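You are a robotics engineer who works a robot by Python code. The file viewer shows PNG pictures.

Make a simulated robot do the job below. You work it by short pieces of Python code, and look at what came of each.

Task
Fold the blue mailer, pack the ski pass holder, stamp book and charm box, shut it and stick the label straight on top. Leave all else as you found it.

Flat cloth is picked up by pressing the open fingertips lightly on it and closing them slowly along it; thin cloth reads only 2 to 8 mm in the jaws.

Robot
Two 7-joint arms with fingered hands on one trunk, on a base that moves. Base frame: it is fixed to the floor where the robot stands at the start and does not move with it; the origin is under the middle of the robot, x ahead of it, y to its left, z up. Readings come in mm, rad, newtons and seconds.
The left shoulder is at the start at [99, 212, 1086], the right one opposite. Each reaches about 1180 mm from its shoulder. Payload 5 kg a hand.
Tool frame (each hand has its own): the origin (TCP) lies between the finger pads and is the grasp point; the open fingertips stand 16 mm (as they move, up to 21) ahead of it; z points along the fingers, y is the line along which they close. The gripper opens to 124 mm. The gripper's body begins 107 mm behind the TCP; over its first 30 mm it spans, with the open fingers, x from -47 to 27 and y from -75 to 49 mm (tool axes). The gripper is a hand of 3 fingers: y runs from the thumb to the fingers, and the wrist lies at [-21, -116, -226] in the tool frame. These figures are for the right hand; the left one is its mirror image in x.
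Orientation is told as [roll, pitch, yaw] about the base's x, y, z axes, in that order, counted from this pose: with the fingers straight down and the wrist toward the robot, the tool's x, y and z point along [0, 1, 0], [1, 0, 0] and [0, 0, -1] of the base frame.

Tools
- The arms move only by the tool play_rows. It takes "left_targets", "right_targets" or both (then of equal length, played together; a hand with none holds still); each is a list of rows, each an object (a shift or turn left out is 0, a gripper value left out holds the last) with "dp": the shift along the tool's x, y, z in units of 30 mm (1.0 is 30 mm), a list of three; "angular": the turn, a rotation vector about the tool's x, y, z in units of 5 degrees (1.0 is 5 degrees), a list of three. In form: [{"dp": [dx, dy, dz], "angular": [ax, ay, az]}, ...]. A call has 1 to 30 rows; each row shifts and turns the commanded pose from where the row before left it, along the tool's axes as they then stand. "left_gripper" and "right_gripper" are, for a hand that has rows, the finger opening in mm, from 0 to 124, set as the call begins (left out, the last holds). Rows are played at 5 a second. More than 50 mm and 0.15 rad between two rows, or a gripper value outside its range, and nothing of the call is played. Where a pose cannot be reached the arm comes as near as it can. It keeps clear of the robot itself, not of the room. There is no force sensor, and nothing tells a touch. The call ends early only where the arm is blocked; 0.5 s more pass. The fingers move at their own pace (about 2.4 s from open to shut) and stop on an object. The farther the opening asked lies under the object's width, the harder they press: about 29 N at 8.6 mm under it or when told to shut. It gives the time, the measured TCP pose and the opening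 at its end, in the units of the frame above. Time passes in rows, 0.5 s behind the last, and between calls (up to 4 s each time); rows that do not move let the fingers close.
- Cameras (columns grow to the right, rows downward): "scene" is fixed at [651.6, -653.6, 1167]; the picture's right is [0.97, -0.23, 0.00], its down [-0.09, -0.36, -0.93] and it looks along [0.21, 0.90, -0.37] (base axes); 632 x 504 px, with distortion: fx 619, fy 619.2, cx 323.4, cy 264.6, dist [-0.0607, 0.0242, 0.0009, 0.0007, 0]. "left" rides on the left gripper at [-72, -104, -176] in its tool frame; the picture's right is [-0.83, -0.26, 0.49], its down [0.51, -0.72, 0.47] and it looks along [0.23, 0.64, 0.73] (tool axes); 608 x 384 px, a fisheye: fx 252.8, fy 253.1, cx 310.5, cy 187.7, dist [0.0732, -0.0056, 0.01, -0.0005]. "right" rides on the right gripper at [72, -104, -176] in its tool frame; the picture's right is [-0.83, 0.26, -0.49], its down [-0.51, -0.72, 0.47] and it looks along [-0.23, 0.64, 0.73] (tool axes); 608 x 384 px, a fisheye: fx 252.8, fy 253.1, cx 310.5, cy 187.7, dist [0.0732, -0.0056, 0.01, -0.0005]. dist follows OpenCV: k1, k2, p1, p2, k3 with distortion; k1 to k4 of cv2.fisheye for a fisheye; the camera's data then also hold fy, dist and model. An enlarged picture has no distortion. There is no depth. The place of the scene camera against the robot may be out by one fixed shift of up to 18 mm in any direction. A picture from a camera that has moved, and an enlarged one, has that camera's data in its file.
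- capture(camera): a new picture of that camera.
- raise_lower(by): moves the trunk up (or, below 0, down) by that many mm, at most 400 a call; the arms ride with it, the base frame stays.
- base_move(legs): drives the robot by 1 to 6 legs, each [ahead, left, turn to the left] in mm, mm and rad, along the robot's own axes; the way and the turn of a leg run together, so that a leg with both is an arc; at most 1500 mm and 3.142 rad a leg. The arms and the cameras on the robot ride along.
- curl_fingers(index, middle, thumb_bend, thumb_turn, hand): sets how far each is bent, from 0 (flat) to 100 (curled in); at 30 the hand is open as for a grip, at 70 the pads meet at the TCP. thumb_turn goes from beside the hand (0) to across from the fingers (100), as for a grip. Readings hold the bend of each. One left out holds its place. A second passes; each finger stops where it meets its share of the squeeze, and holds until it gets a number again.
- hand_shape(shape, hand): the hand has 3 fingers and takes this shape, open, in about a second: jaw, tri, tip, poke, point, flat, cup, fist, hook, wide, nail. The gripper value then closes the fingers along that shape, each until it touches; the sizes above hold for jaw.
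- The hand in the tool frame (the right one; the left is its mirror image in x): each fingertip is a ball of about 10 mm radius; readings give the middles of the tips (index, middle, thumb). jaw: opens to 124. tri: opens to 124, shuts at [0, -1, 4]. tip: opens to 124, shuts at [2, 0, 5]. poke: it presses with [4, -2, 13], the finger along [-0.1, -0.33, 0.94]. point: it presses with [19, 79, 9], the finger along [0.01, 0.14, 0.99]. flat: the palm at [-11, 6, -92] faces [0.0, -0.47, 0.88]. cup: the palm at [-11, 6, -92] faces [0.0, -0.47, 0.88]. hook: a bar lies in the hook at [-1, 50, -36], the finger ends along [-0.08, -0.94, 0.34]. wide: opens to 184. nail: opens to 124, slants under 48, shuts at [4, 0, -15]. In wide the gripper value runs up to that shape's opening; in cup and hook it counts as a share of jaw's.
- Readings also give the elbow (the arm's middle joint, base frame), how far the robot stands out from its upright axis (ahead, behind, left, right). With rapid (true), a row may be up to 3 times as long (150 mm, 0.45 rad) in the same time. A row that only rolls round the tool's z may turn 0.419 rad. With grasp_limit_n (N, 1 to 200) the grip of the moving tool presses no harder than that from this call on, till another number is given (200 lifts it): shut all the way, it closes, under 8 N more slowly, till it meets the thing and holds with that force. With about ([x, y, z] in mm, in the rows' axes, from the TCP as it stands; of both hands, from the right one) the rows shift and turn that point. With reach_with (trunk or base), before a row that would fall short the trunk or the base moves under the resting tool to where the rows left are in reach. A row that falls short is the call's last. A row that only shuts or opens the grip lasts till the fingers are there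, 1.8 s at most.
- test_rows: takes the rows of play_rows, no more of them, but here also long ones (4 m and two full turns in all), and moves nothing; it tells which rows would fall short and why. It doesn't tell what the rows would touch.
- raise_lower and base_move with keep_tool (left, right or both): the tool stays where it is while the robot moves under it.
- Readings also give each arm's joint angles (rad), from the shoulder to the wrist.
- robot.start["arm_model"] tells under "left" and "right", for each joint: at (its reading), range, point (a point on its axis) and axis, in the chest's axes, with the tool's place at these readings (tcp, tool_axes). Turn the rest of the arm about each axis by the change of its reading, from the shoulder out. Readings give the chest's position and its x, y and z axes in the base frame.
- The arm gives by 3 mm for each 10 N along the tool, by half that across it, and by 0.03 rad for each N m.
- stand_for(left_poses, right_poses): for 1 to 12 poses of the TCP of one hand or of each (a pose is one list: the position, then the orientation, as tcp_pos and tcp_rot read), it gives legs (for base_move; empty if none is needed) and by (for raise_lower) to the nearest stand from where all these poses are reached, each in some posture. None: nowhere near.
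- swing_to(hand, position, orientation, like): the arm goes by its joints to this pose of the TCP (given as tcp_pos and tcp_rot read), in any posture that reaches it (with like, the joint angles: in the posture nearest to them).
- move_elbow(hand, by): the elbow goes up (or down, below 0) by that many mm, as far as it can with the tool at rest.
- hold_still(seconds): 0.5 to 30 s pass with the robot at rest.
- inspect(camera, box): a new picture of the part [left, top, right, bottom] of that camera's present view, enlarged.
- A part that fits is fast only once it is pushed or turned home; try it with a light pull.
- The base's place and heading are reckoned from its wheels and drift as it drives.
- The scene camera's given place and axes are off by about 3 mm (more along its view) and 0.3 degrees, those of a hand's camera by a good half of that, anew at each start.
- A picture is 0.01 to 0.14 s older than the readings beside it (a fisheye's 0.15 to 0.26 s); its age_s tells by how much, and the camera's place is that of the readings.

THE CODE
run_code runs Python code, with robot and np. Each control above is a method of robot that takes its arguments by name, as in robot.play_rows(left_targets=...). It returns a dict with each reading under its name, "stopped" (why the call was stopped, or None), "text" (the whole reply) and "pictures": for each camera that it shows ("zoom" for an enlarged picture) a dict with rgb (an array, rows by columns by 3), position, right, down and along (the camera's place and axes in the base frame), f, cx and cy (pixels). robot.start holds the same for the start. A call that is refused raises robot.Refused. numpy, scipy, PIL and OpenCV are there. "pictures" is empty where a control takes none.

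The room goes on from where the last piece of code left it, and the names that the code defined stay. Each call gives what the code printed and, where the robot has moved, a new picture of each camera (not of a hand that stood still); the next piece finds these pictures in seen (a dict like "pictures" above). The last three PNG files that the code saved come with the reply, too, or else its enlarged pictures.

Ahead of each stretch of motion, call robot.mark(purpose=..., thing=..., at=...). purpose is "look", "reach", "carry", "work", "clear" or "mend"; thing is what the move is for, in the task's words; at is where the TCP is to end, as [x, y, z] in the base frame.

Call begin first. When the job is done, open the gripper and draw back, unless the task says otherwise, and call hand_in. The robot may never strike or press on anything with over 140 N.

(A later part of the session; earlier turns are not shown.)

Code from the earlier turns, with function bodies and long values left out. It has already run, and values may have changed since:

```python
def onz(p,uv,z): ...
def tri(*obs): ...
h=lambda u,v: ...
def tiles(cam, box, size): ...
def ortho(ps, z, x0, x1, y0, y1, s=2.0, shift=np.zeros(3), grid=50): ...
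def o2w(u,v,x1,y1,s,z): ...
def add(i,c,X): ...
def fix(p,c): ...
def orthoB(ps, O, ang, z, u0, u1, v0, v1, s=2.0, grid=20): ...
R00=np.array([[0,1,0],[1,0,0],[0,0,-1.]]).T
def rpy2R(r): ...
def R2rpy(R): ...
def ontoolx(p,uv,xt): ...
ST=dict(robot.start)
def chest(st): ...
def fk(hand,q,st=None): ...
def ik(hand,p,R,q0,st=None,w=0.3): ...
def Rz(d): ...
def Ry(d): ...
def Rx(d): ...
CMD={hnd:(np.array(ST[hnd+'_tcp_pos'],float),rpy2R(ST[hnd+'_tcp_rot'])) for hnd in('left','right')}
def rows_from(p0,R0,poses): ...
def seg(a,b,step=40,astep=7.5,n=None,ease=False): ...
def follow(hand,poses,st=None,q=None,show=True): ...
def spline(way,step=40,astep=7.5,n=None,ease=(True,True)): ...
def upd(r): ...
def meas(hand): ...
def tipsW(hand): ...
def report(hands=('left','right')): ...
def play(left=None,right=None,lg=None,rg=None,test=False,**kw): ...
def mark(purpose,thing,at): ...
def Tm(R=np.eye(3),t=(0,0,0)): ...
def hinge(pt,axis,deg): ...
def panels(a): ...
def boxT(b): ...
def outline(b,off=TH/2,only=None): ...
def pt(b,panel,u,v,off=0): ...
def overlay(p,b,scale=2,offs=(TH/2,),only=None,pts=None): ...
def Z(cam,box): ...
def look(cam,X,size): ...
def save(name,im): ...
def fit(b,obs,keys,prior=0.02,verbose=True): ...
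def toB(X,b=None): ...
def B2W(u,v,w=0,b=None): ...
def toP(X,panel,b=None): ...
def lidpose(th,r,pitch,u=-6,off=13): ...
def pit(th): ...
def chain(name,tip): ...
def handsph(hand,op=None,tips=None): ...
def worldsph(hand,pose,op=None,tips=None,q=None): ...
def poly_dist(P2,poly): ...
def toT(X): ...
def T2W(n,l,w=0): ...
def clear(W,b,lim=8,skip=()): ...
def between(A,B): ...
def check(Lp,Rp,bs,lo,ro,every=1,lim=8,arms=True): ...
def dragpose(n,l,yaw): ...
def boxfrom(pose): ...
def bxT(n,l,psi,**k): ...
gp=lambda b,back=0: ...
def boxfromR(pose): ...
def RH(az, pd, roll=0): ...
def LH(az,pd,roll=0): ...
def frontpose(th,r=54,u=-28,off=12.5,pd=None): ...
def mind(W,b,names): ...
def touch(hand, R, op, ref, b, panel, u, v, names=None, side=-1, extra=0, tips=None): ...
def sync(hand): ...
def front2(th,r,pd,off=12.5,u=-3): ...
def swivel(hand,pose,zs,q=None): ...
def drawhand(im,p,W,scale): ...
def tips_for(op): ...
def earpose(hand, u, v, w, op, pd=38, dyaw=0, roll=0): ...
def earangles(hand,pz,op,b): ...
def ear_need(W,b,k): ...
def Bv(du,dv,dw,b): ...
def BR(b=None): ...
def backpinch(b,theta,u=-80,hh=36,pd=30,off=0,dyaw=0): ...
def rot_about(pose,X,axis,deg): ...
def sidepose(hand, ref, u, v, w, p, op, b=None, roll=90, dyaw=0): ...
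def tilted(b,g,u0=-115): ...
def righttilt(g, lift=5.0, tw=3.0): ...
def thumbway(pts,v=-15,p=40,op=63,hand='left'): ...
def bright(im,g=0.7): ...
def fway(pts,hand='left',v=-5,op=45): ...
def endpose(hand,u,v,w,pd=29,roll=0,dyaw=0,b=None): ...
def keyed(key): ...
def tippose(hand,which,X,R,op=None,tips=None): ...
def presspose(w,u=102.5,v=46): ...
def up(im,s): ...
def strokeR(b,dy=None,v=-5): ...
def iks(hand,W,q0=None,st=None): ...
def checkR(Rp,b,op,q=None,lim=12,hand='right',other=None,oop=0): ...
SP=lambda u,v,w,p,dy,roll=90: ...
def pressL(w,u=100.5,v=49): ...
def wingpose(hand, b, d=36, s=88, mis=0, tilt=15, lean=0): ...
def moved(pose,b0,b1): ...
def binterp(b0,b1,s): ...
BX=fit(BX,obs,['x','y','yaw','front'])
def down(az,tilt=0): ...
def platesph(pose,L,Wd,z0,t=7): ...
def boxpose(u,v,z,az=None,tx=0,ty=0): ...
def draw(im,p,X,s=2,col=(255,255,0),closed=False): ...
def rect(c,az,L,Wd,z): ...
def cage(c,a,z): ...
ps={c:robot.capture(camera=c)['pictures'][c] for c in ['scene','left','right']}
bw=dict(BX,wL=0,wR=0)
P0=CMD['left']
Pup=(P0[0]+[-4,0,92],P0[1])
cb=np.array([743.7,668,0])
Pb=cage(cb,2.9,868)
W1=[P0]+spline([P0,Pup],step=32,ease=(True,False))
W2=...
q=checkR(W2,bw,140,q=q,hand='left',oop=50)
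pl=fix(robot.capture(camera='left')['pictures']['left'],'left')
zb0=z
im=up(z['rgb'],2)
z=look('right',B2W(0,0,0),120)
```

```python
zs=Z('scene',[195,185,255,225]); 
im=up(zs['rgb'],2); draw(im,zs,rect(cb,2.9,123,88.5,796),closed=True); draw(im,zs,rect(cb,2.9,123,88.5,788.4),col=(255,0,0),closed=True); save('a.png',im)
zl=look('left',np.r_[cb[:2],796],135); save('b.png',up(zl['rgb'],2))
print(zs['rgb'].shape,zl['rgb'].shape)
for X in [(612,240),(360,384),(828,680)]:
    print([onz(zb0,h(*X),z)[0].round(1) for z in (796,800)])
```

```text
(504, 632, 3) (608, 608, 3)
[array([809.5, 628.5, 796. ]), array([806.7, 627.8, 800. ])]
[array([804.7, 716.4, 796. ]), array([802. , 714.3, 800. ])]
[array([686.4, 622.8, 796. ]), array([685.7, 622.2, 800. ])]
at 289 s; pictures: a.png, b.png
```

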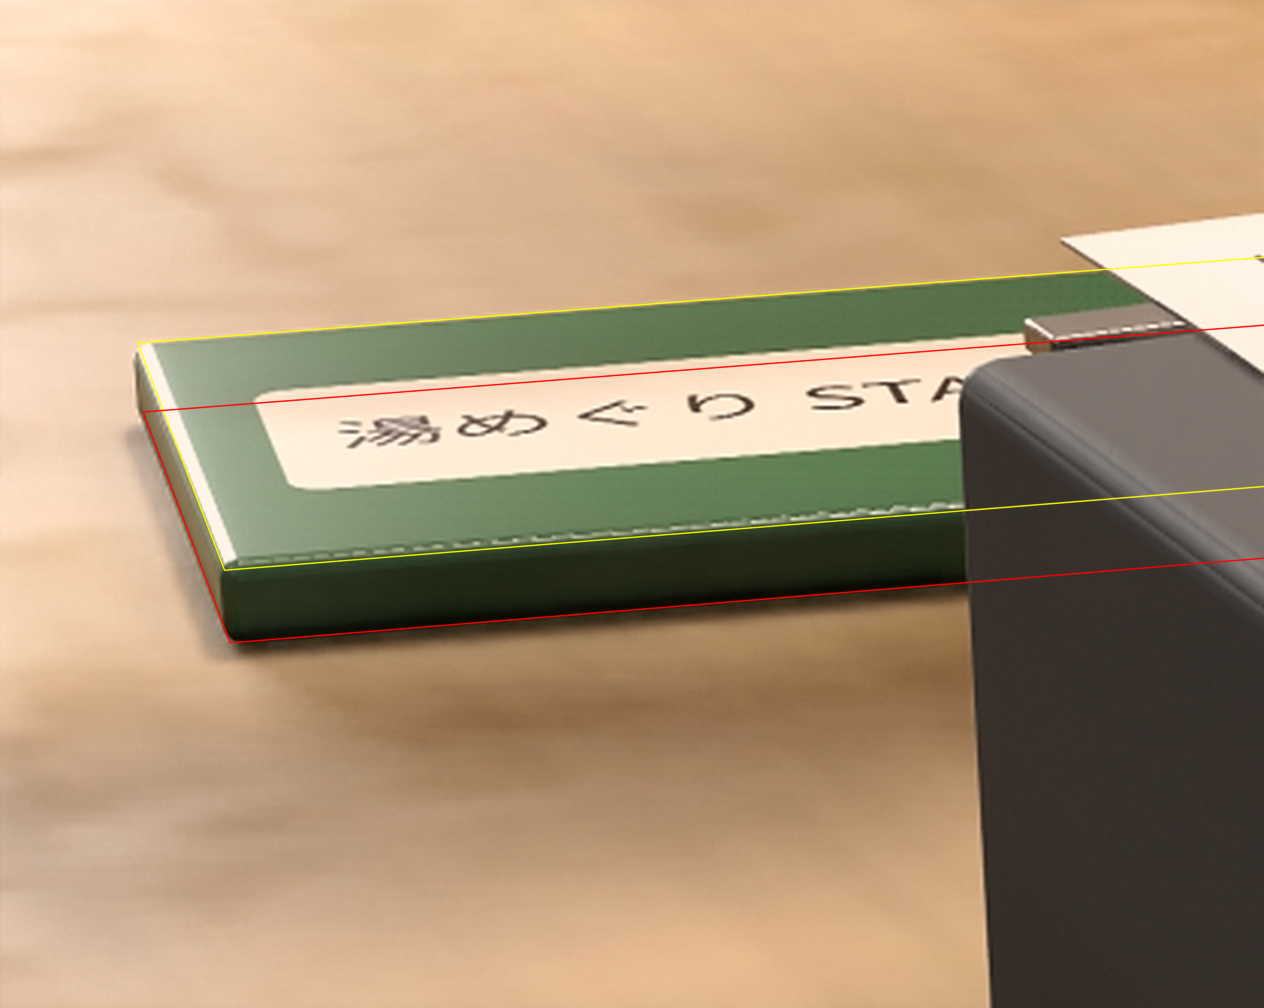

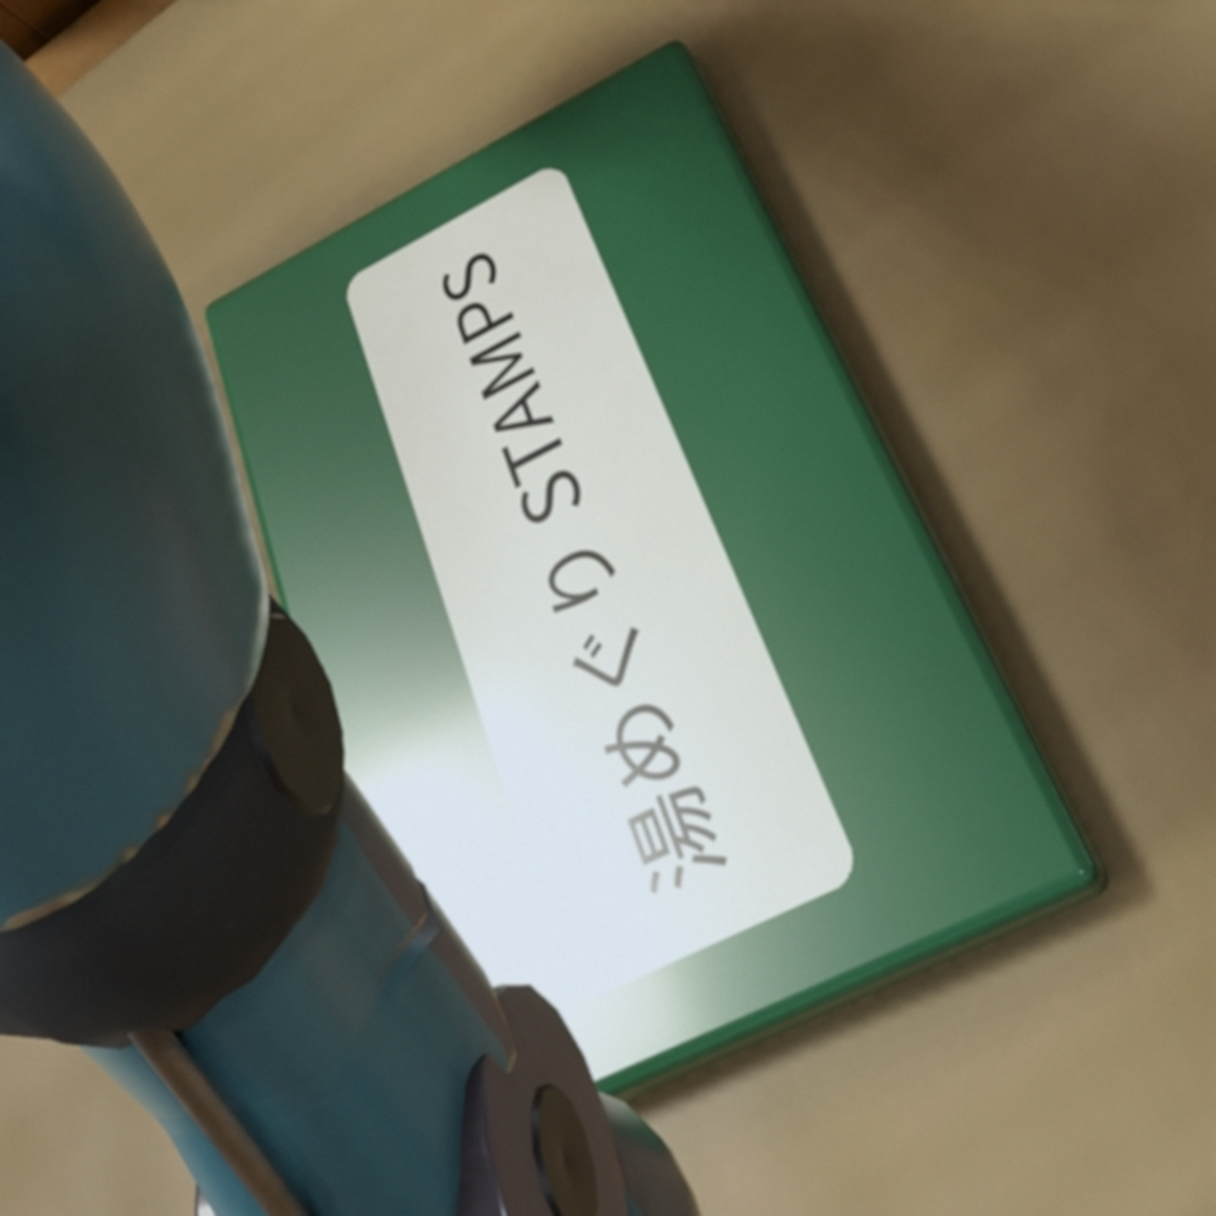

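```python
for o in (118,122,126,135,142): print(o,tips_for(o).round(1).tolist())
c=[onz(zl,h(*X),796.4)[0] for X in [(682,38),(204,310),(1100,882)]]
print(np.round(c,1),(c[1]+c[2])/2,np.linalg.norm(c[0]-c[1]),np.linalg.norm(c[0]-c[2]),np.degrees(np.arctan2(*(c[0]-c[2])[[1,0]])))
print(meas('left')[0],toT(np.array([[745,669,790.]])))
```

```text
118 [[8.7, 68.3, 4.0], [-16.0, 69.0, 4.5], [0.0, -69.5, 2.7]]
122 [[8.7, 70.3, 4.0], [-16.0, 71.0, 4.5], [0.0, -71.5, 2.7]]
126 [[8.7, 72.3, 3.5], [-16.0, 73.0, 4.0], [0.0, -73.5, 2.2]]
135 [[8.7, 76.8, 1.0], [-16.0, 77.5, 1.5], [0.0, -78.0, -0.3]]
142 [[8.7, 80.3, -0.8], [-16.0, 81.0, -0.3], [0.0, -81.5, -2.1]]
[[809.7 628.7 796.4]
 [805.2 716.6 796.4]
 [685.5 622.5 796.4]] [745.3 669.6 796.4] 88.00070383069757 124.40426795839993 2.8656936155140658
[741.3 667.  868.7] [[326.9 529.3 790. ]]
at 289 s; pictures: none, as the robot has not moved
```

```python
cb=np.array([745.3,669.6,0]); azb=2.9
Rb=Rz(azb)@Ry(-0.95)@Rx(2.3)@R00
T124=np.array([[-9,71,3.9],[16,72,5],[0,-72,2.0]])
print((T124@Rb.T).round(1))
zt=(T124@Rb.T)[:,2].mean()
Pg=(np.r_[cb[:2],788.4+9.5-zt]-Rb[:,0]*[1,1,0]*1.8+[1.2,0,0],Rb); print(Pg[0])
W=spline([CMD['left'],(Pg[0]+[0,0,25],Rb),Pg],step=25)
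mark('reach','stamp book',Pg[0])
play(left=W+[Pg],lg=138)
report(('left',)); print(tipsW('left'))
z=look('left',np.r_[cb[:2],796],230); im=up(z['rgb'],2); draw(im,z,rect(cb,2.9,124,88,796.4),closed=True); save('a.png',im)
zs=Z('scene',[185,175,255,231]); save('b.png',up(zs['rgb'],2))
```

```text
[[ 71.4  -5.2  -3.1]
 [ 71.2  19.8  -3.2]
 [-71.9  -3.6  -3.2]]
[746.6 667.8 801. ]
left tcp [746.1 667.9 798.9] err [-0.5  0.1 -2.1] roterr [-0.1  0.3  0.1] open 138.1 wide bend [28.0, 27.0, 38.0, 97.0] 
   tips [[-8.9, 78.6, -1.2], [16.0, 78.6, 0.5], [0.8, -78.9, -0.9]] elbow [193.9, 609.3, 966.2] q [0.82, 0.986, -0.07, 1.429, 0.956, -1.084, -0.038]
t 290.3 stopped None chest [59.7, -0.1, 1220.2]
[[825.  663.1 800.7]
 [823.8 688.  800. ]
 [667.3 664.6 798.9]]
at 290 s; pictures: scene, left, a.png, b.png
```

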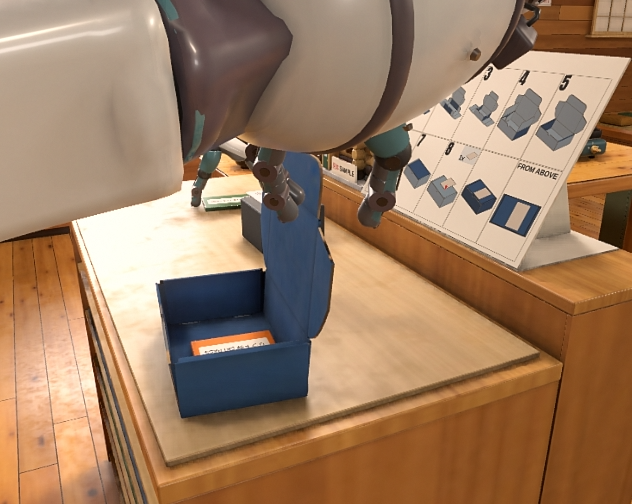

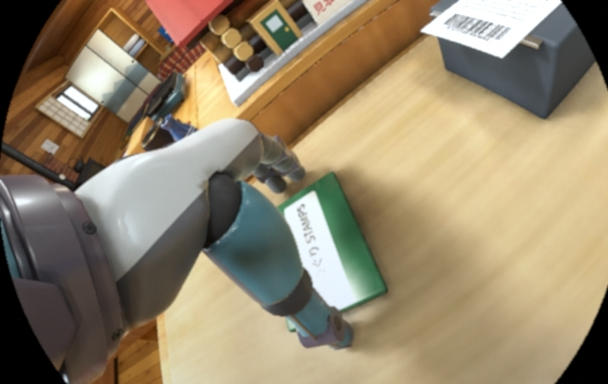

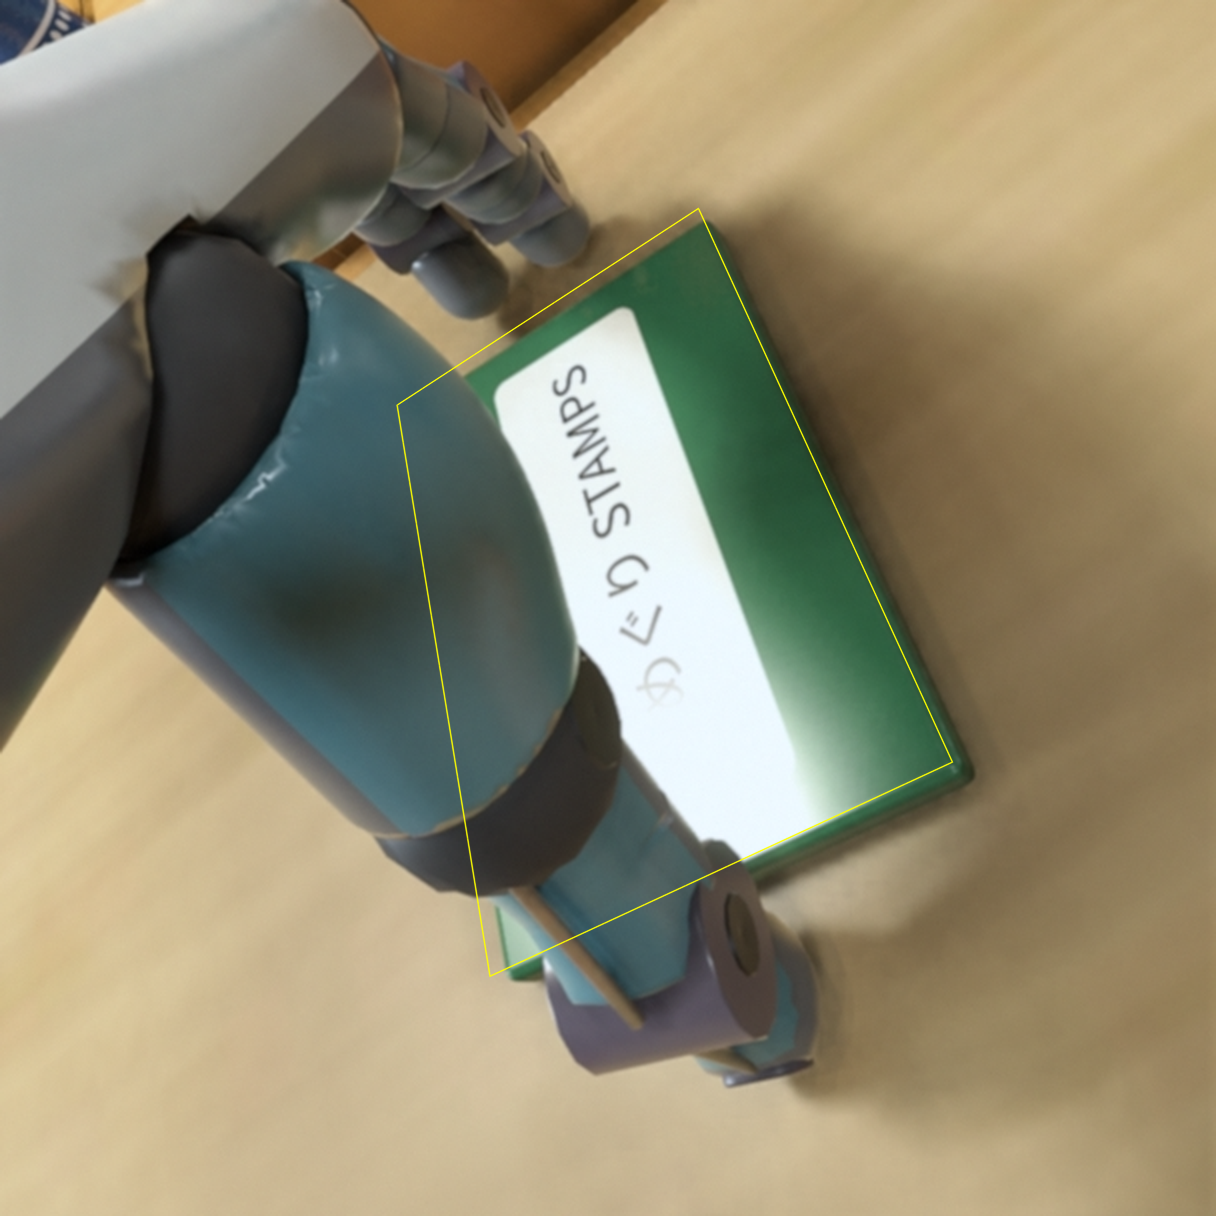

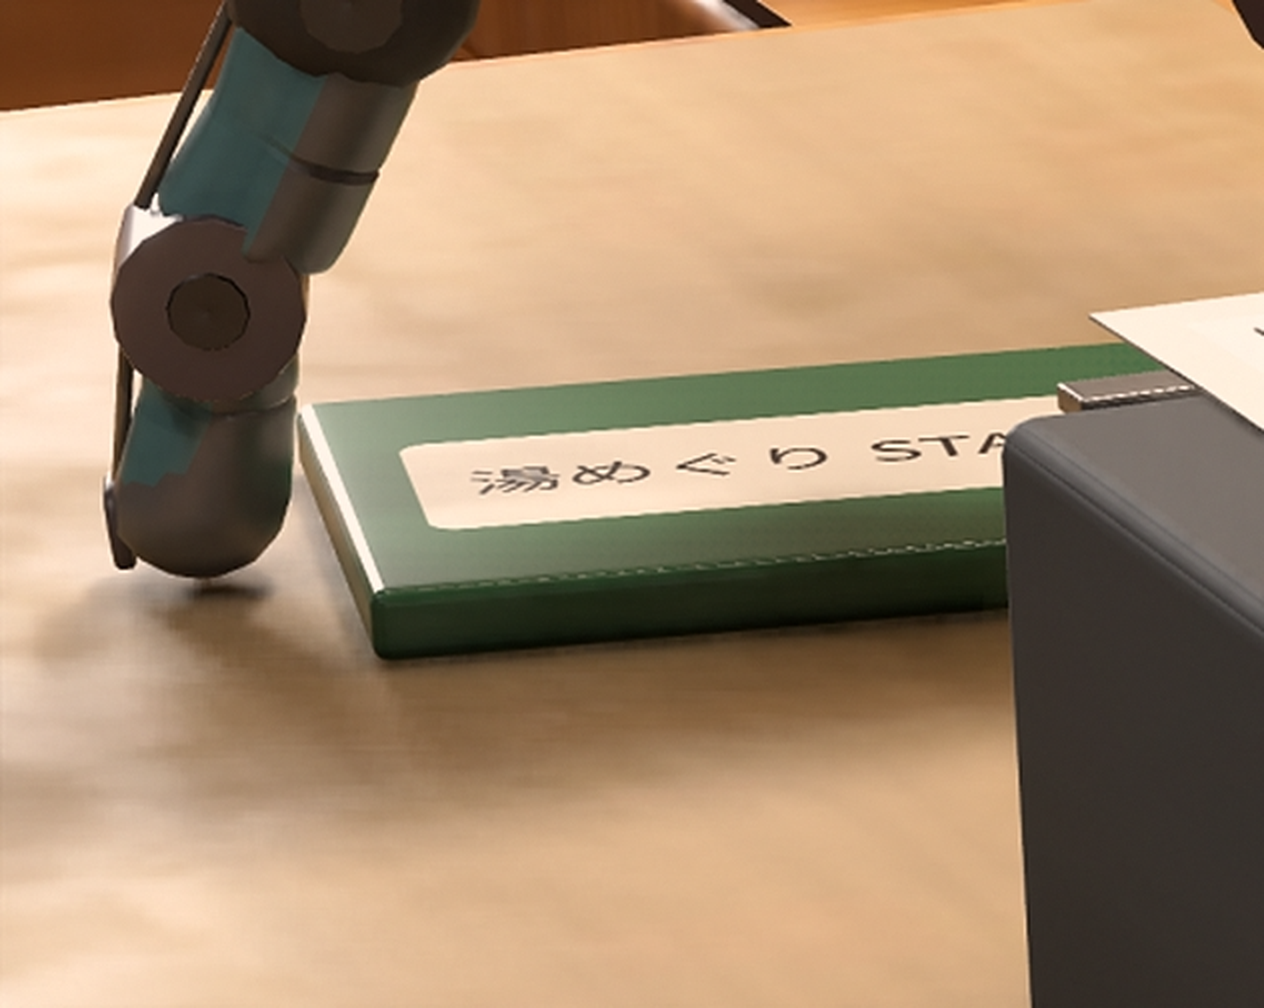

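```python
mark('reach','stamp book',Pg[0])
play(left=[Pg],lg=0,grasp_limit_n=8)
report(('left',)); print(tipsW('left'))
z=look('left',np.r_[cb[:2],796],230); im=up(z['rgb'],2); draw(im,z,rect(cb,2.9,124,88,796.4),closed=True); save('a.png',im)
zs=Z('scene',[185,175,255,231]); save('b.png',up(zs['rgb'],2))
```

```text
left tcp [747.2 666.7 802. ] err [ 0.6 -1.1  1. ] roterr [ 0.  -0.4  0. ] open 123.7 wide bend [30.0, 31.0, 34.0, 97.0] 
   tips [[-9.3, 71.3, 4.3], [15.9, 70.1, 4.9], [0.3, -73.8, 2.0]] elbow [194.0, 609.5, 968.2] q [0.817, 0.988, -0.066, 1.435, 0.956, -1.079, -0.037]
t 291.5 stopped None chest [59.5, -0.4, 1220.3]
[[819.  661.2 799. ]
 [816.5 686.3 799.4]
 [673.5 663.3 798.3]]
at 291 s; pictures: scene, left, a.png, b.png
```

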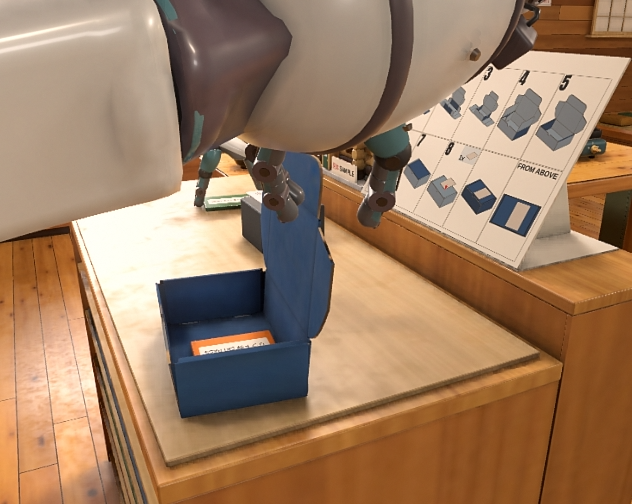

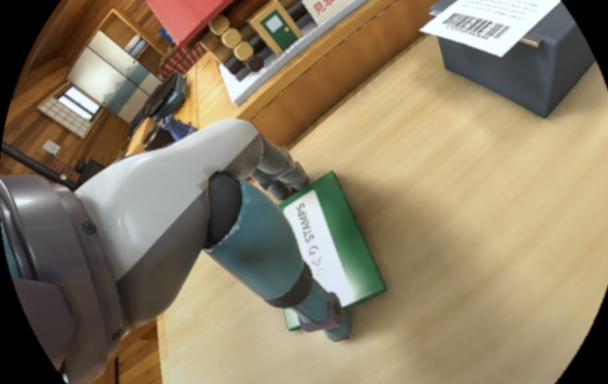

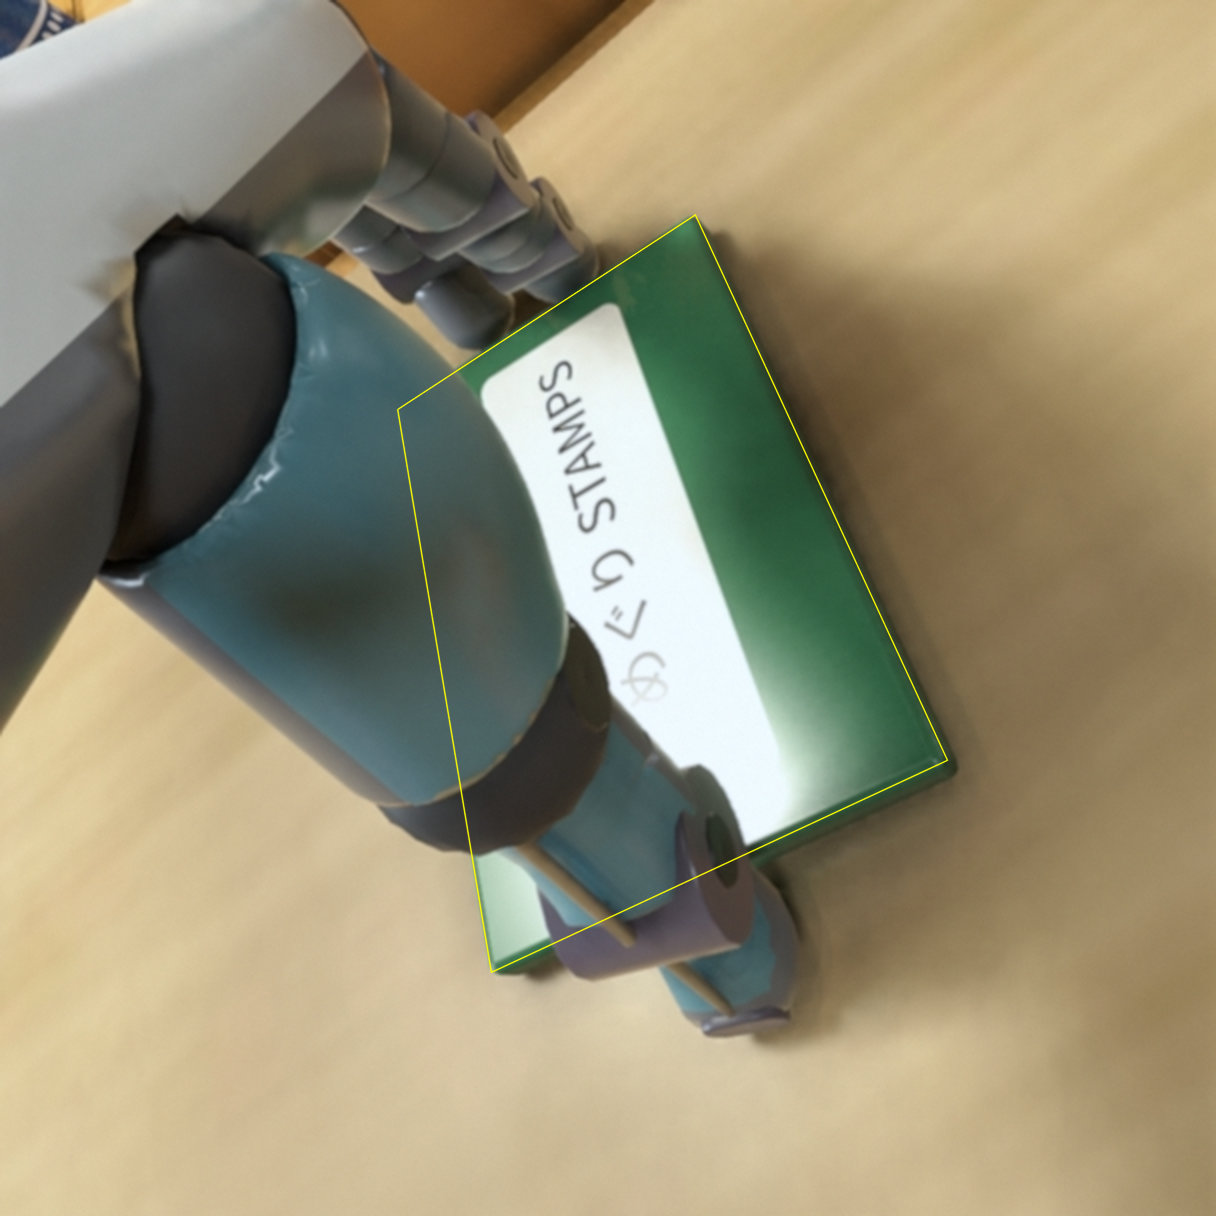

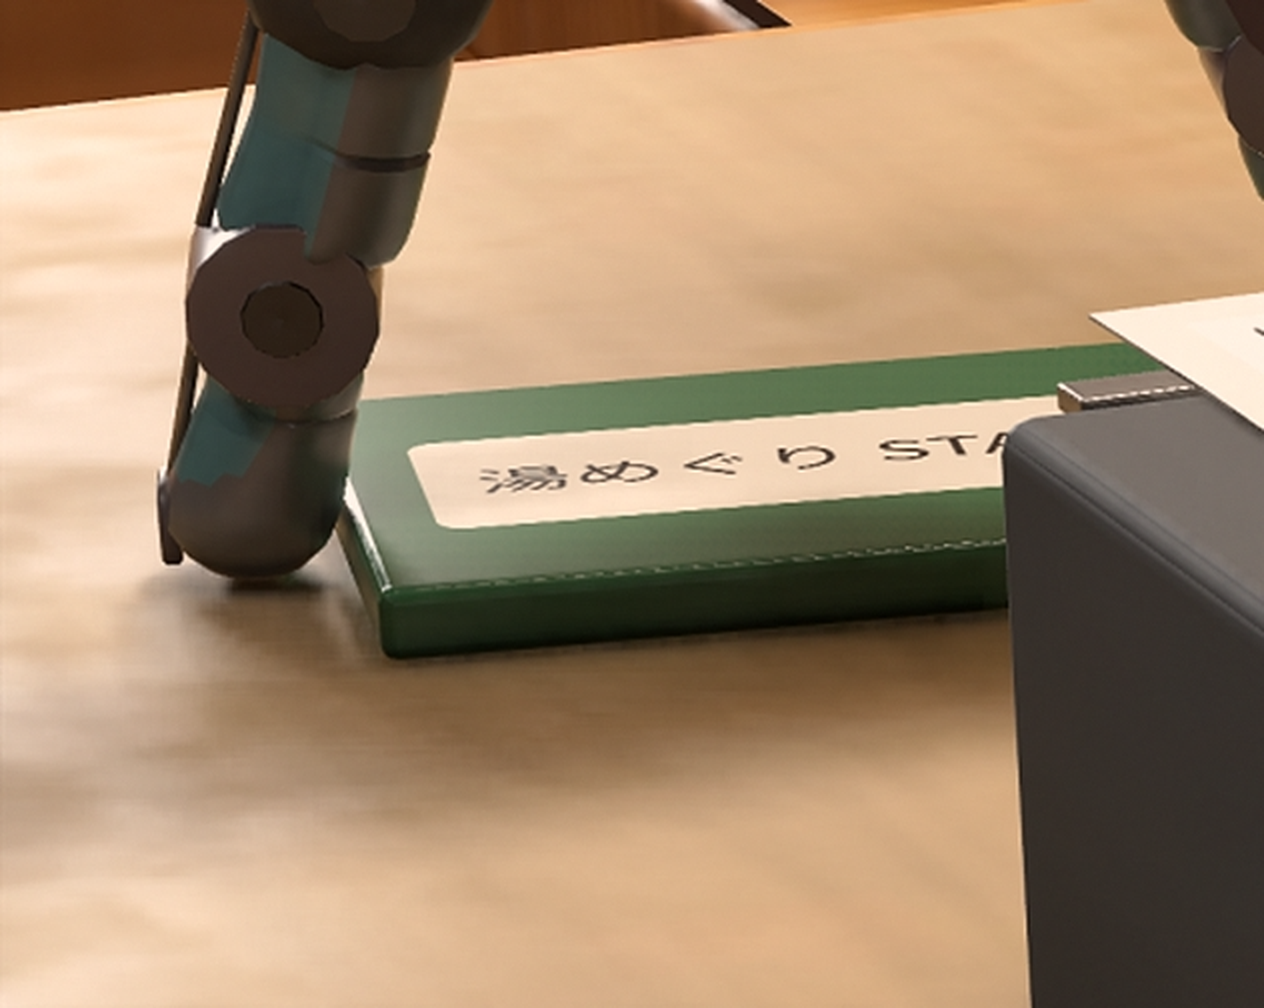

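```python
mark('carry','stamp book',Pg[0]+[0,0,14])
play(left=[(Pg[0]+[0,0,d],Rb) for d in (5,12,15,15)])
report(('left',)); print(tipsW('left'))
zs=Z('scene',[185,170,255,226]); save('b.png',up(zs['rgb'],2))
z=look('left',np.r_[cb[:2],811],230); im=up(z['rgb'],2); draw(im,z,rect(cb,2.9,124,88,811),closed=True); save('a.png',im)
```

```text
left tcp [747.  668.  814.6] err [ 0.4  0.2 -1.4] roterr [0.  0.2 0.1] open 118.5 wide bend [31.0, 31.0, 34.0, 97.0] 
   tips [[-8.8, 69.8, 4.1], [15.9, 70.1, 4.9], [0.0, -70.1, 3.2]] elbow [194.3, 613.4, 972.4] q [0.831, 0.998, -0.066, 1.445, 0.963, -1.105, -0.03]
t 292.4 stopped None chest [59.5, -0.1, 1220.2]
[[817.2 663.  811.1]
 [816.2 687.7 811.3]
 [677.  664.5 810.4]]
at 292 s; pictures: scene, left, b.png, a.png
```

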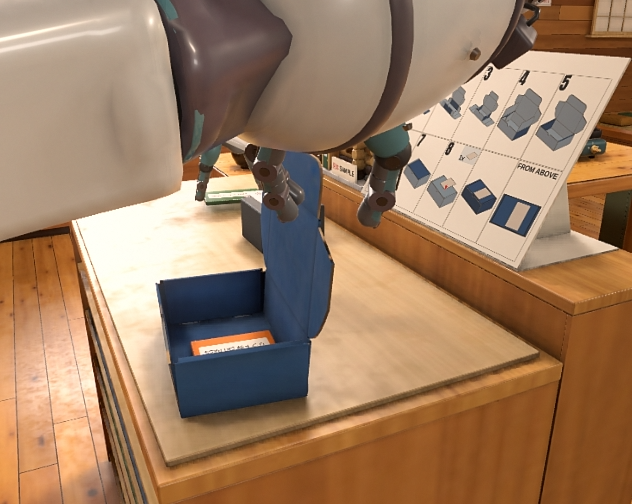

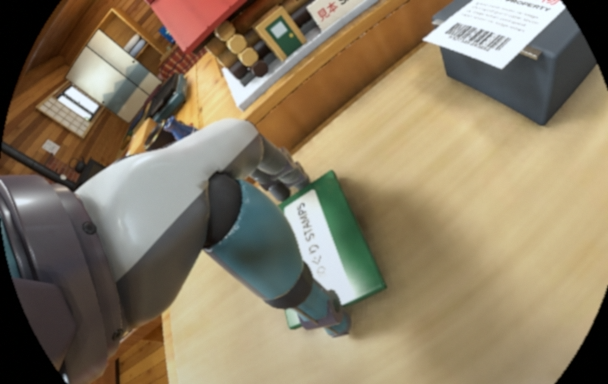

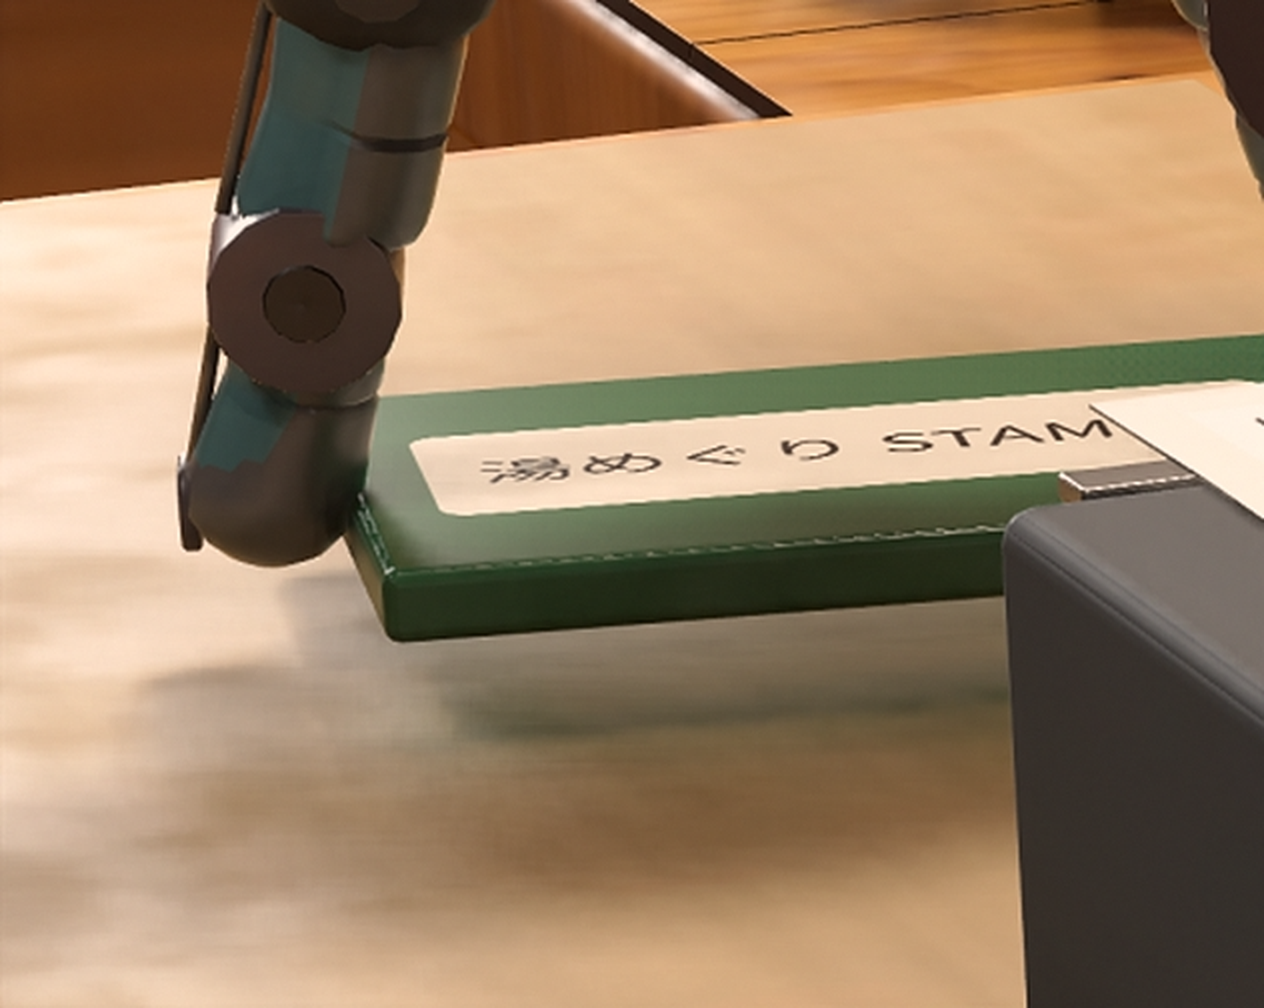

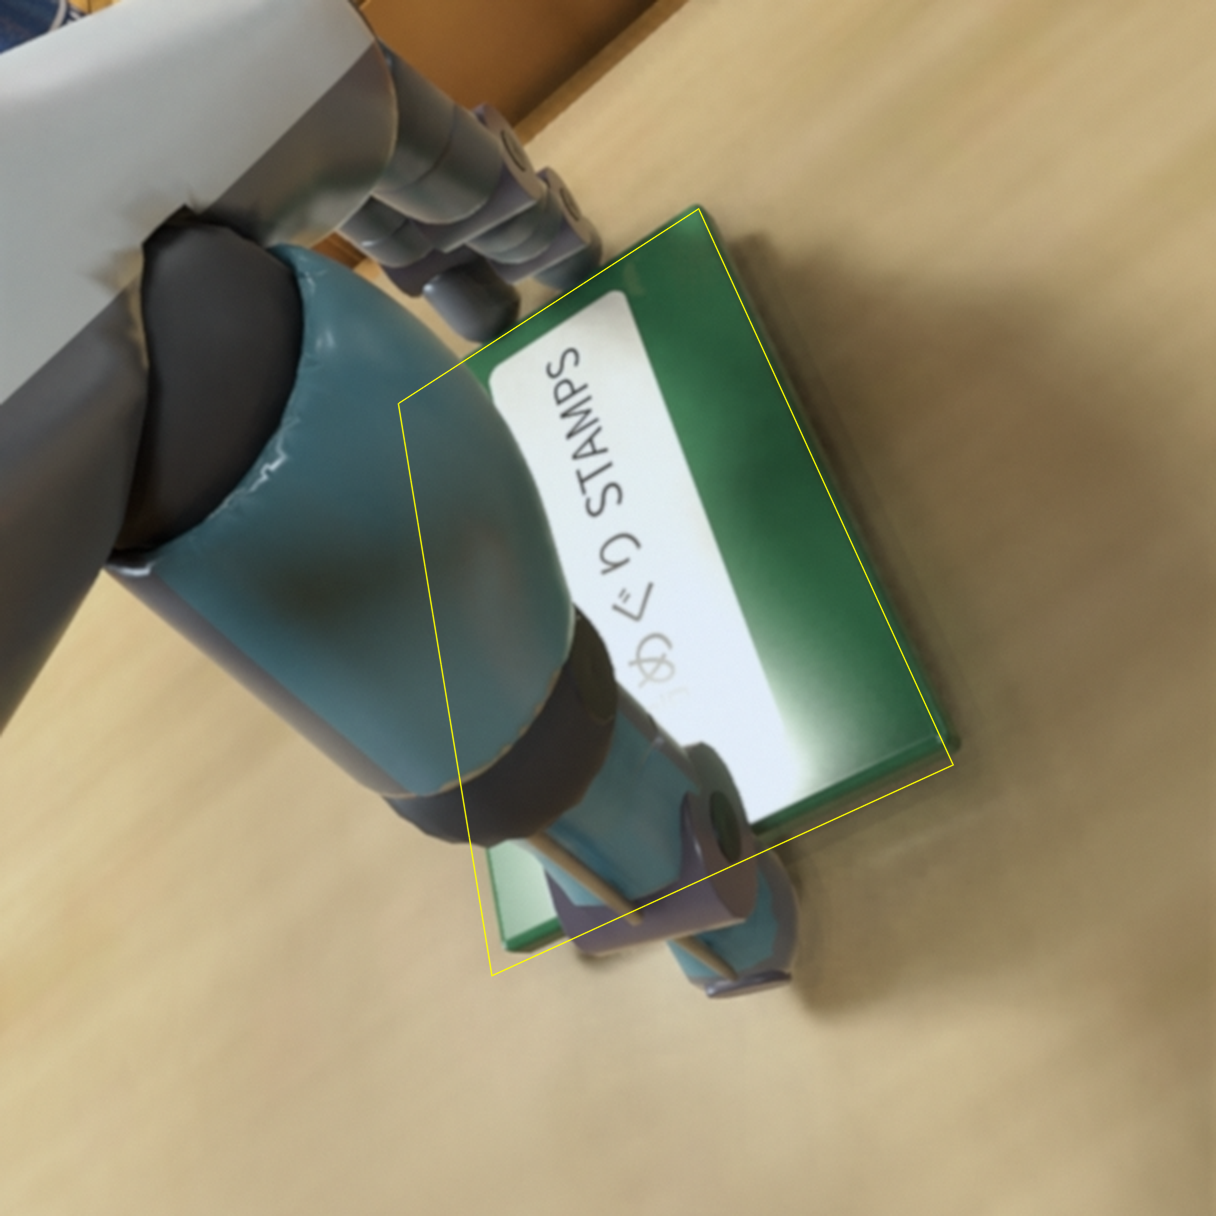

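```python
upd(robot.hold_still(seconds=1.0)); print(ST['left_opening'],tipsW('left').round(1).tolist(),ST['time'])
zs=Z('scene',[185,170,255,226]); save('b.png',up(zs['rgb'],2))
# book pose in the tool frame
p,R=meas('left'); bk_c=R.T@(np.array([746.3,669.6,809.0])-p); bk_R=R.T@Rz(2.9); print(bk_c)
def bookpose(c,az,tx=0):
    Rw=Rz(az)@Rx(tx); R=Rw@bk_R.T; return (np.asarray(c,float)-R@bk_c,R)
def booksph(P,c=None,Rr=None,L=124,Wd=88,t=8):
    c=bk_c if c is None else c; Rr=bk_R if Rr is None else Rr
    g=np.array([(x,y,-t/2) for x in np.linspace(-L/2+t/2,L/2-t/2,9) for y in np.linspace(-Wd/2+t/2,Wd/2-t/2,7)])
    return np.c_[(g@Rr.T+c)@P[1].T+P[0],np.full(len(g),t/2),np.full(len(g),3)]
for V in (-12,-6,0):
  for tx in (0,5):
    print('V',V,'tx',tx)
    Wt=[bookpose(B2W(0,V,w),BX['yaw']-180,tx) for w in (110,70,40,19)]
    checkR(Wt,bw,119,q=np.array([1.17,0.48,-0.72,1.82,1.22,-1.43,-0.61]),hand='left',oop=50,lim=20)
    print([clear(booksph(P),bw,20) for P in Wt[1::2]])
```

```text
118.5 [[817.4, 662.9, 810.8], [816.4, 687.6, 811.0], [677.2, 664.4, 810.1]] 293.4
[ 1.5 -0.9  5.4]
V -12 tx 0
0 [688.   5. 906.] {} (60, 'middle', 'middle') [ 1.3  0.5 -0.7  1.8  1.3 -1.5 -0.6] 
1 [688.   5. 866.] {} (83, 'middle', 'middle') [ 1.3  0.5 -0.7  1.8  1.2 -1.5 -0.6] 
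2 [688.   5. 836.] {'tuck:wrist': 18, 'beR:middle': 14, 'oR:middle': 16, 'sR:index': 19, 'sR:middle': 10, 'iR:index': 19, 'iR:middle': 10} (100, 'palm', 'middle') [ 1.2  0.5 -0.7  1.8  1.2 -1.4 -0.6] 
3 [688.   5. 816.] {'base:index': 10, 'base:middle': 11, 'base:thumb': 10, 'tuck:wrist': 12, 'beR:middle': 13, 'oR:middle': 16, 'sR:middle': 11, 'iR:index': 19, 'iR:middle': 10, 'mat:index': 13, 'mat:middle': 14, 'mat:thumb': 12} (112, 'palm', 'middle') [ 1.2  0.5 -0.7  1.8  1.2 -1.4 -0.7] 
[{'back:palm': 16, 'lid:palm': 16}, {'base:palm': 11, 'back:palm': 10, 'mat:palm': 14}]
V -12 tx 5
0 [687.   5. 906.] {} (61, 'middle', 'middle') [ 1.3  0.5 -0.7  1.9  1.2 -1.5 -0.6] 
1 [687.   5. 866.] {} (85, 'middle', 'middle') [ 1.2  0.5 -0.7  1.9  1.2 -1.4 -0.6] 
2 [687.   5. 836.] {'beR:middle': 14, 'oR:middle': 16, 'sR:index': 19, 'sR:middle': 10, 'iR:index': 19, 'iR:middle': 10} (101, 'palm', 'middle') [ 1.2  0.5 -0.7  1.8  1.2 -1.4 -0.7] 
3 [687.   5. 815.] {'base:index': 9, 'base:middle': 12, 'base:thumb': 9, 'beR:middle': 13, 'oR:middle': 16, 'sR:middle': 11, 'iR:index': 19, 'iR:middle': 10, 'mat:index': 12, 'mat:middle': 15, 'mat:thumb': 12} (113, 'palm', 'middle') [ 1.2  0.5 -0.7  1.8  1.1 -1.4 -0.7] 
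[{'back:palm': 17, 'lid:palm': 16}, {'base:palm': 8, 'back:palm': 10, 'mat:palm': 10, 'counter:palm': 20}]
V -6 tx 0
0 [682.   4. 906.] {} (62, 'middle', 'middle') [ 1.3  0.5 -0.7  1.8  1.3 -1.5 -0.6] 
1 [682.   4. 866.] {} (85, 'middle', 'middle') [ 1.3  0.5 -0.7  1.8  1.2 -1.5 -0.6] 
2 [682.   4. 836.] {'beR:middle': 14, 'oR:middle': 16, 'sR:index': 19, 'sR:middle': 10, 'iR:index': 19, 'iR:middle': 10} (101, 'palm', 'middle') [ 1.2  0.5 -0.7  1.8  1.2 -1.4 -0.6] 
3 [682.   4. 816.] {'base:index': 10, 'base:middle': 11, 'base:thumb': 10, 'tuck:wrist': 17, 'beR:middle': 13, 'oR:middle': 16, 'sR:middle': 11, 'iR:index': 19, 'iR:middle': 10, 'mat:index': 13, 'mat:middle': 14, 'mat:thumb': 12} (113, 'palm', 'middle') [ 1.2  0.5 -0.7  1.8  1.2 -1.4 -0.7] 
[{}, {'base:palm': 11, 'back:palm': 16, 'mat:palm': 14}]
V -6 tx 5
0 [682.   4. 906.] {} (64, 'middle', 'middle') [ 1.3  0.5 -0.7  1.9  1.2 -1.5 -0.6] 
1 [682.   4. 866.] {} (87, 'middle', 'middle') [ 1.2  0.5 -0.7  1.9  1.2 -1.4 -0.6] 
2 [682.   4. 836.] {'beR:middle': 15, 'oR:middle': 16, 'sR:index': 19, 'sR:middle': 10, 'iR:index': 19, 'iR:middle': 10} (102, 'palm', 'middle') [ 1.2  0.5 -0.7  1.9  1.1 -1.4 -0.6] 
3 [682.   4. 815.] {'base:index': 9, 'base:middle': 12, 'base:thumb': 9, 'beR:middle': 13, 'oR:middle': 16, 'sR:middle': 11, 'iR:index': 19, 'iR:middle': 10, 'mat:index': 12, 'mat:middle': 15, 'mat:thumb': 12} (114, 'palm', 'middle') [ 1.2  0.5 -0.7  1.8  1.1 -1.4 -0.7] 
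[{}, {'base:palm': 8, 'back:palm': 16, 'mat:palm': 10, 'counter:palm': 20}]
V 0 tx 0
0 [676.   4. 906.] {} (64, 'middle', 'middle') [ 1.3  0.5 -0.7  1.8  1.3 -1.5 -0.5] 
1 [676.   4. 866.] {} (87, 'middle', 'middle') [ 1.2  0.5 -0.7  1.8  1.2 -1.5 -0.6] 
2 [676.   4. 836.] {'beR:middle': 15, 'oR:middle': 16, 'sR:index': 19, 'sR:middle': 10, 'iR:index': 19, 'iR:middle': 10} (102, 'palm', 'middle') [ 1.2  0.5 -0.7  1.8  1.2 -1.4 -0.6] 
3 [676.   4. 816.] {'base:index': 10, 'base:middle': 11, 'base:thumb': 10, 'beR:middle': 13, 'oR:middle': 16, 'sR:middle': 11, 'iR:index': 19, 'iR:middle': 10, 'mat:index': 13, 'mat:middle': 14, 'mat:thumb': 12} (114, 'palm', 'middle') [ 1.2  0.5 -0.7  1.8  1.2 -1.4 -0.6] 
[{}, {'base:palm': 11, 'mat:palm': 14}]
V 0 tx 5
0 [676.   4. 906.] {} (66, 'middle', 'middle') [ 1.3  0.5 -0.7  1.9  1.2 -1.5 -0.6] 
1 [676.   4. 866.] {} (90, 'middle', 'middle') [ 1.2  0.5 -0.7  1.9  1.2 -1.4 -0.6] 
2 [676.   4. 836.] {'beR:middle': 16, 'oR:middle': 16, 'sR:index': 19, 'sR:middle': 10, 'iR:index': 19, 'iR:middle': 10} (104, 'palm', 'middle') [ 1.2  0.5 -0.7  1.9  1.1 -1.4 -0.6] 
3 [676.   4. 815.] {'base:index': 9, 'base:middle': 12, 'base:thumb': 9, 'beR:middle': 13, 'oR:middle': 16, 'sR:middle': 11, 'iR:index': 19, 'iR:middle': 10, 'mat:index': 12, 'mat:middle': 15, 'mat:thumb': 12} (116, 'palm', 'middle') [ 1.2  0.5 -0.7  1.9  1.1 -1.4 -0.7] 
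[{}, {'base:palm': 8, 'mat:palm': 10, 'counter:palm': 20}]
at 293 s; pictures: scene, b.png
```

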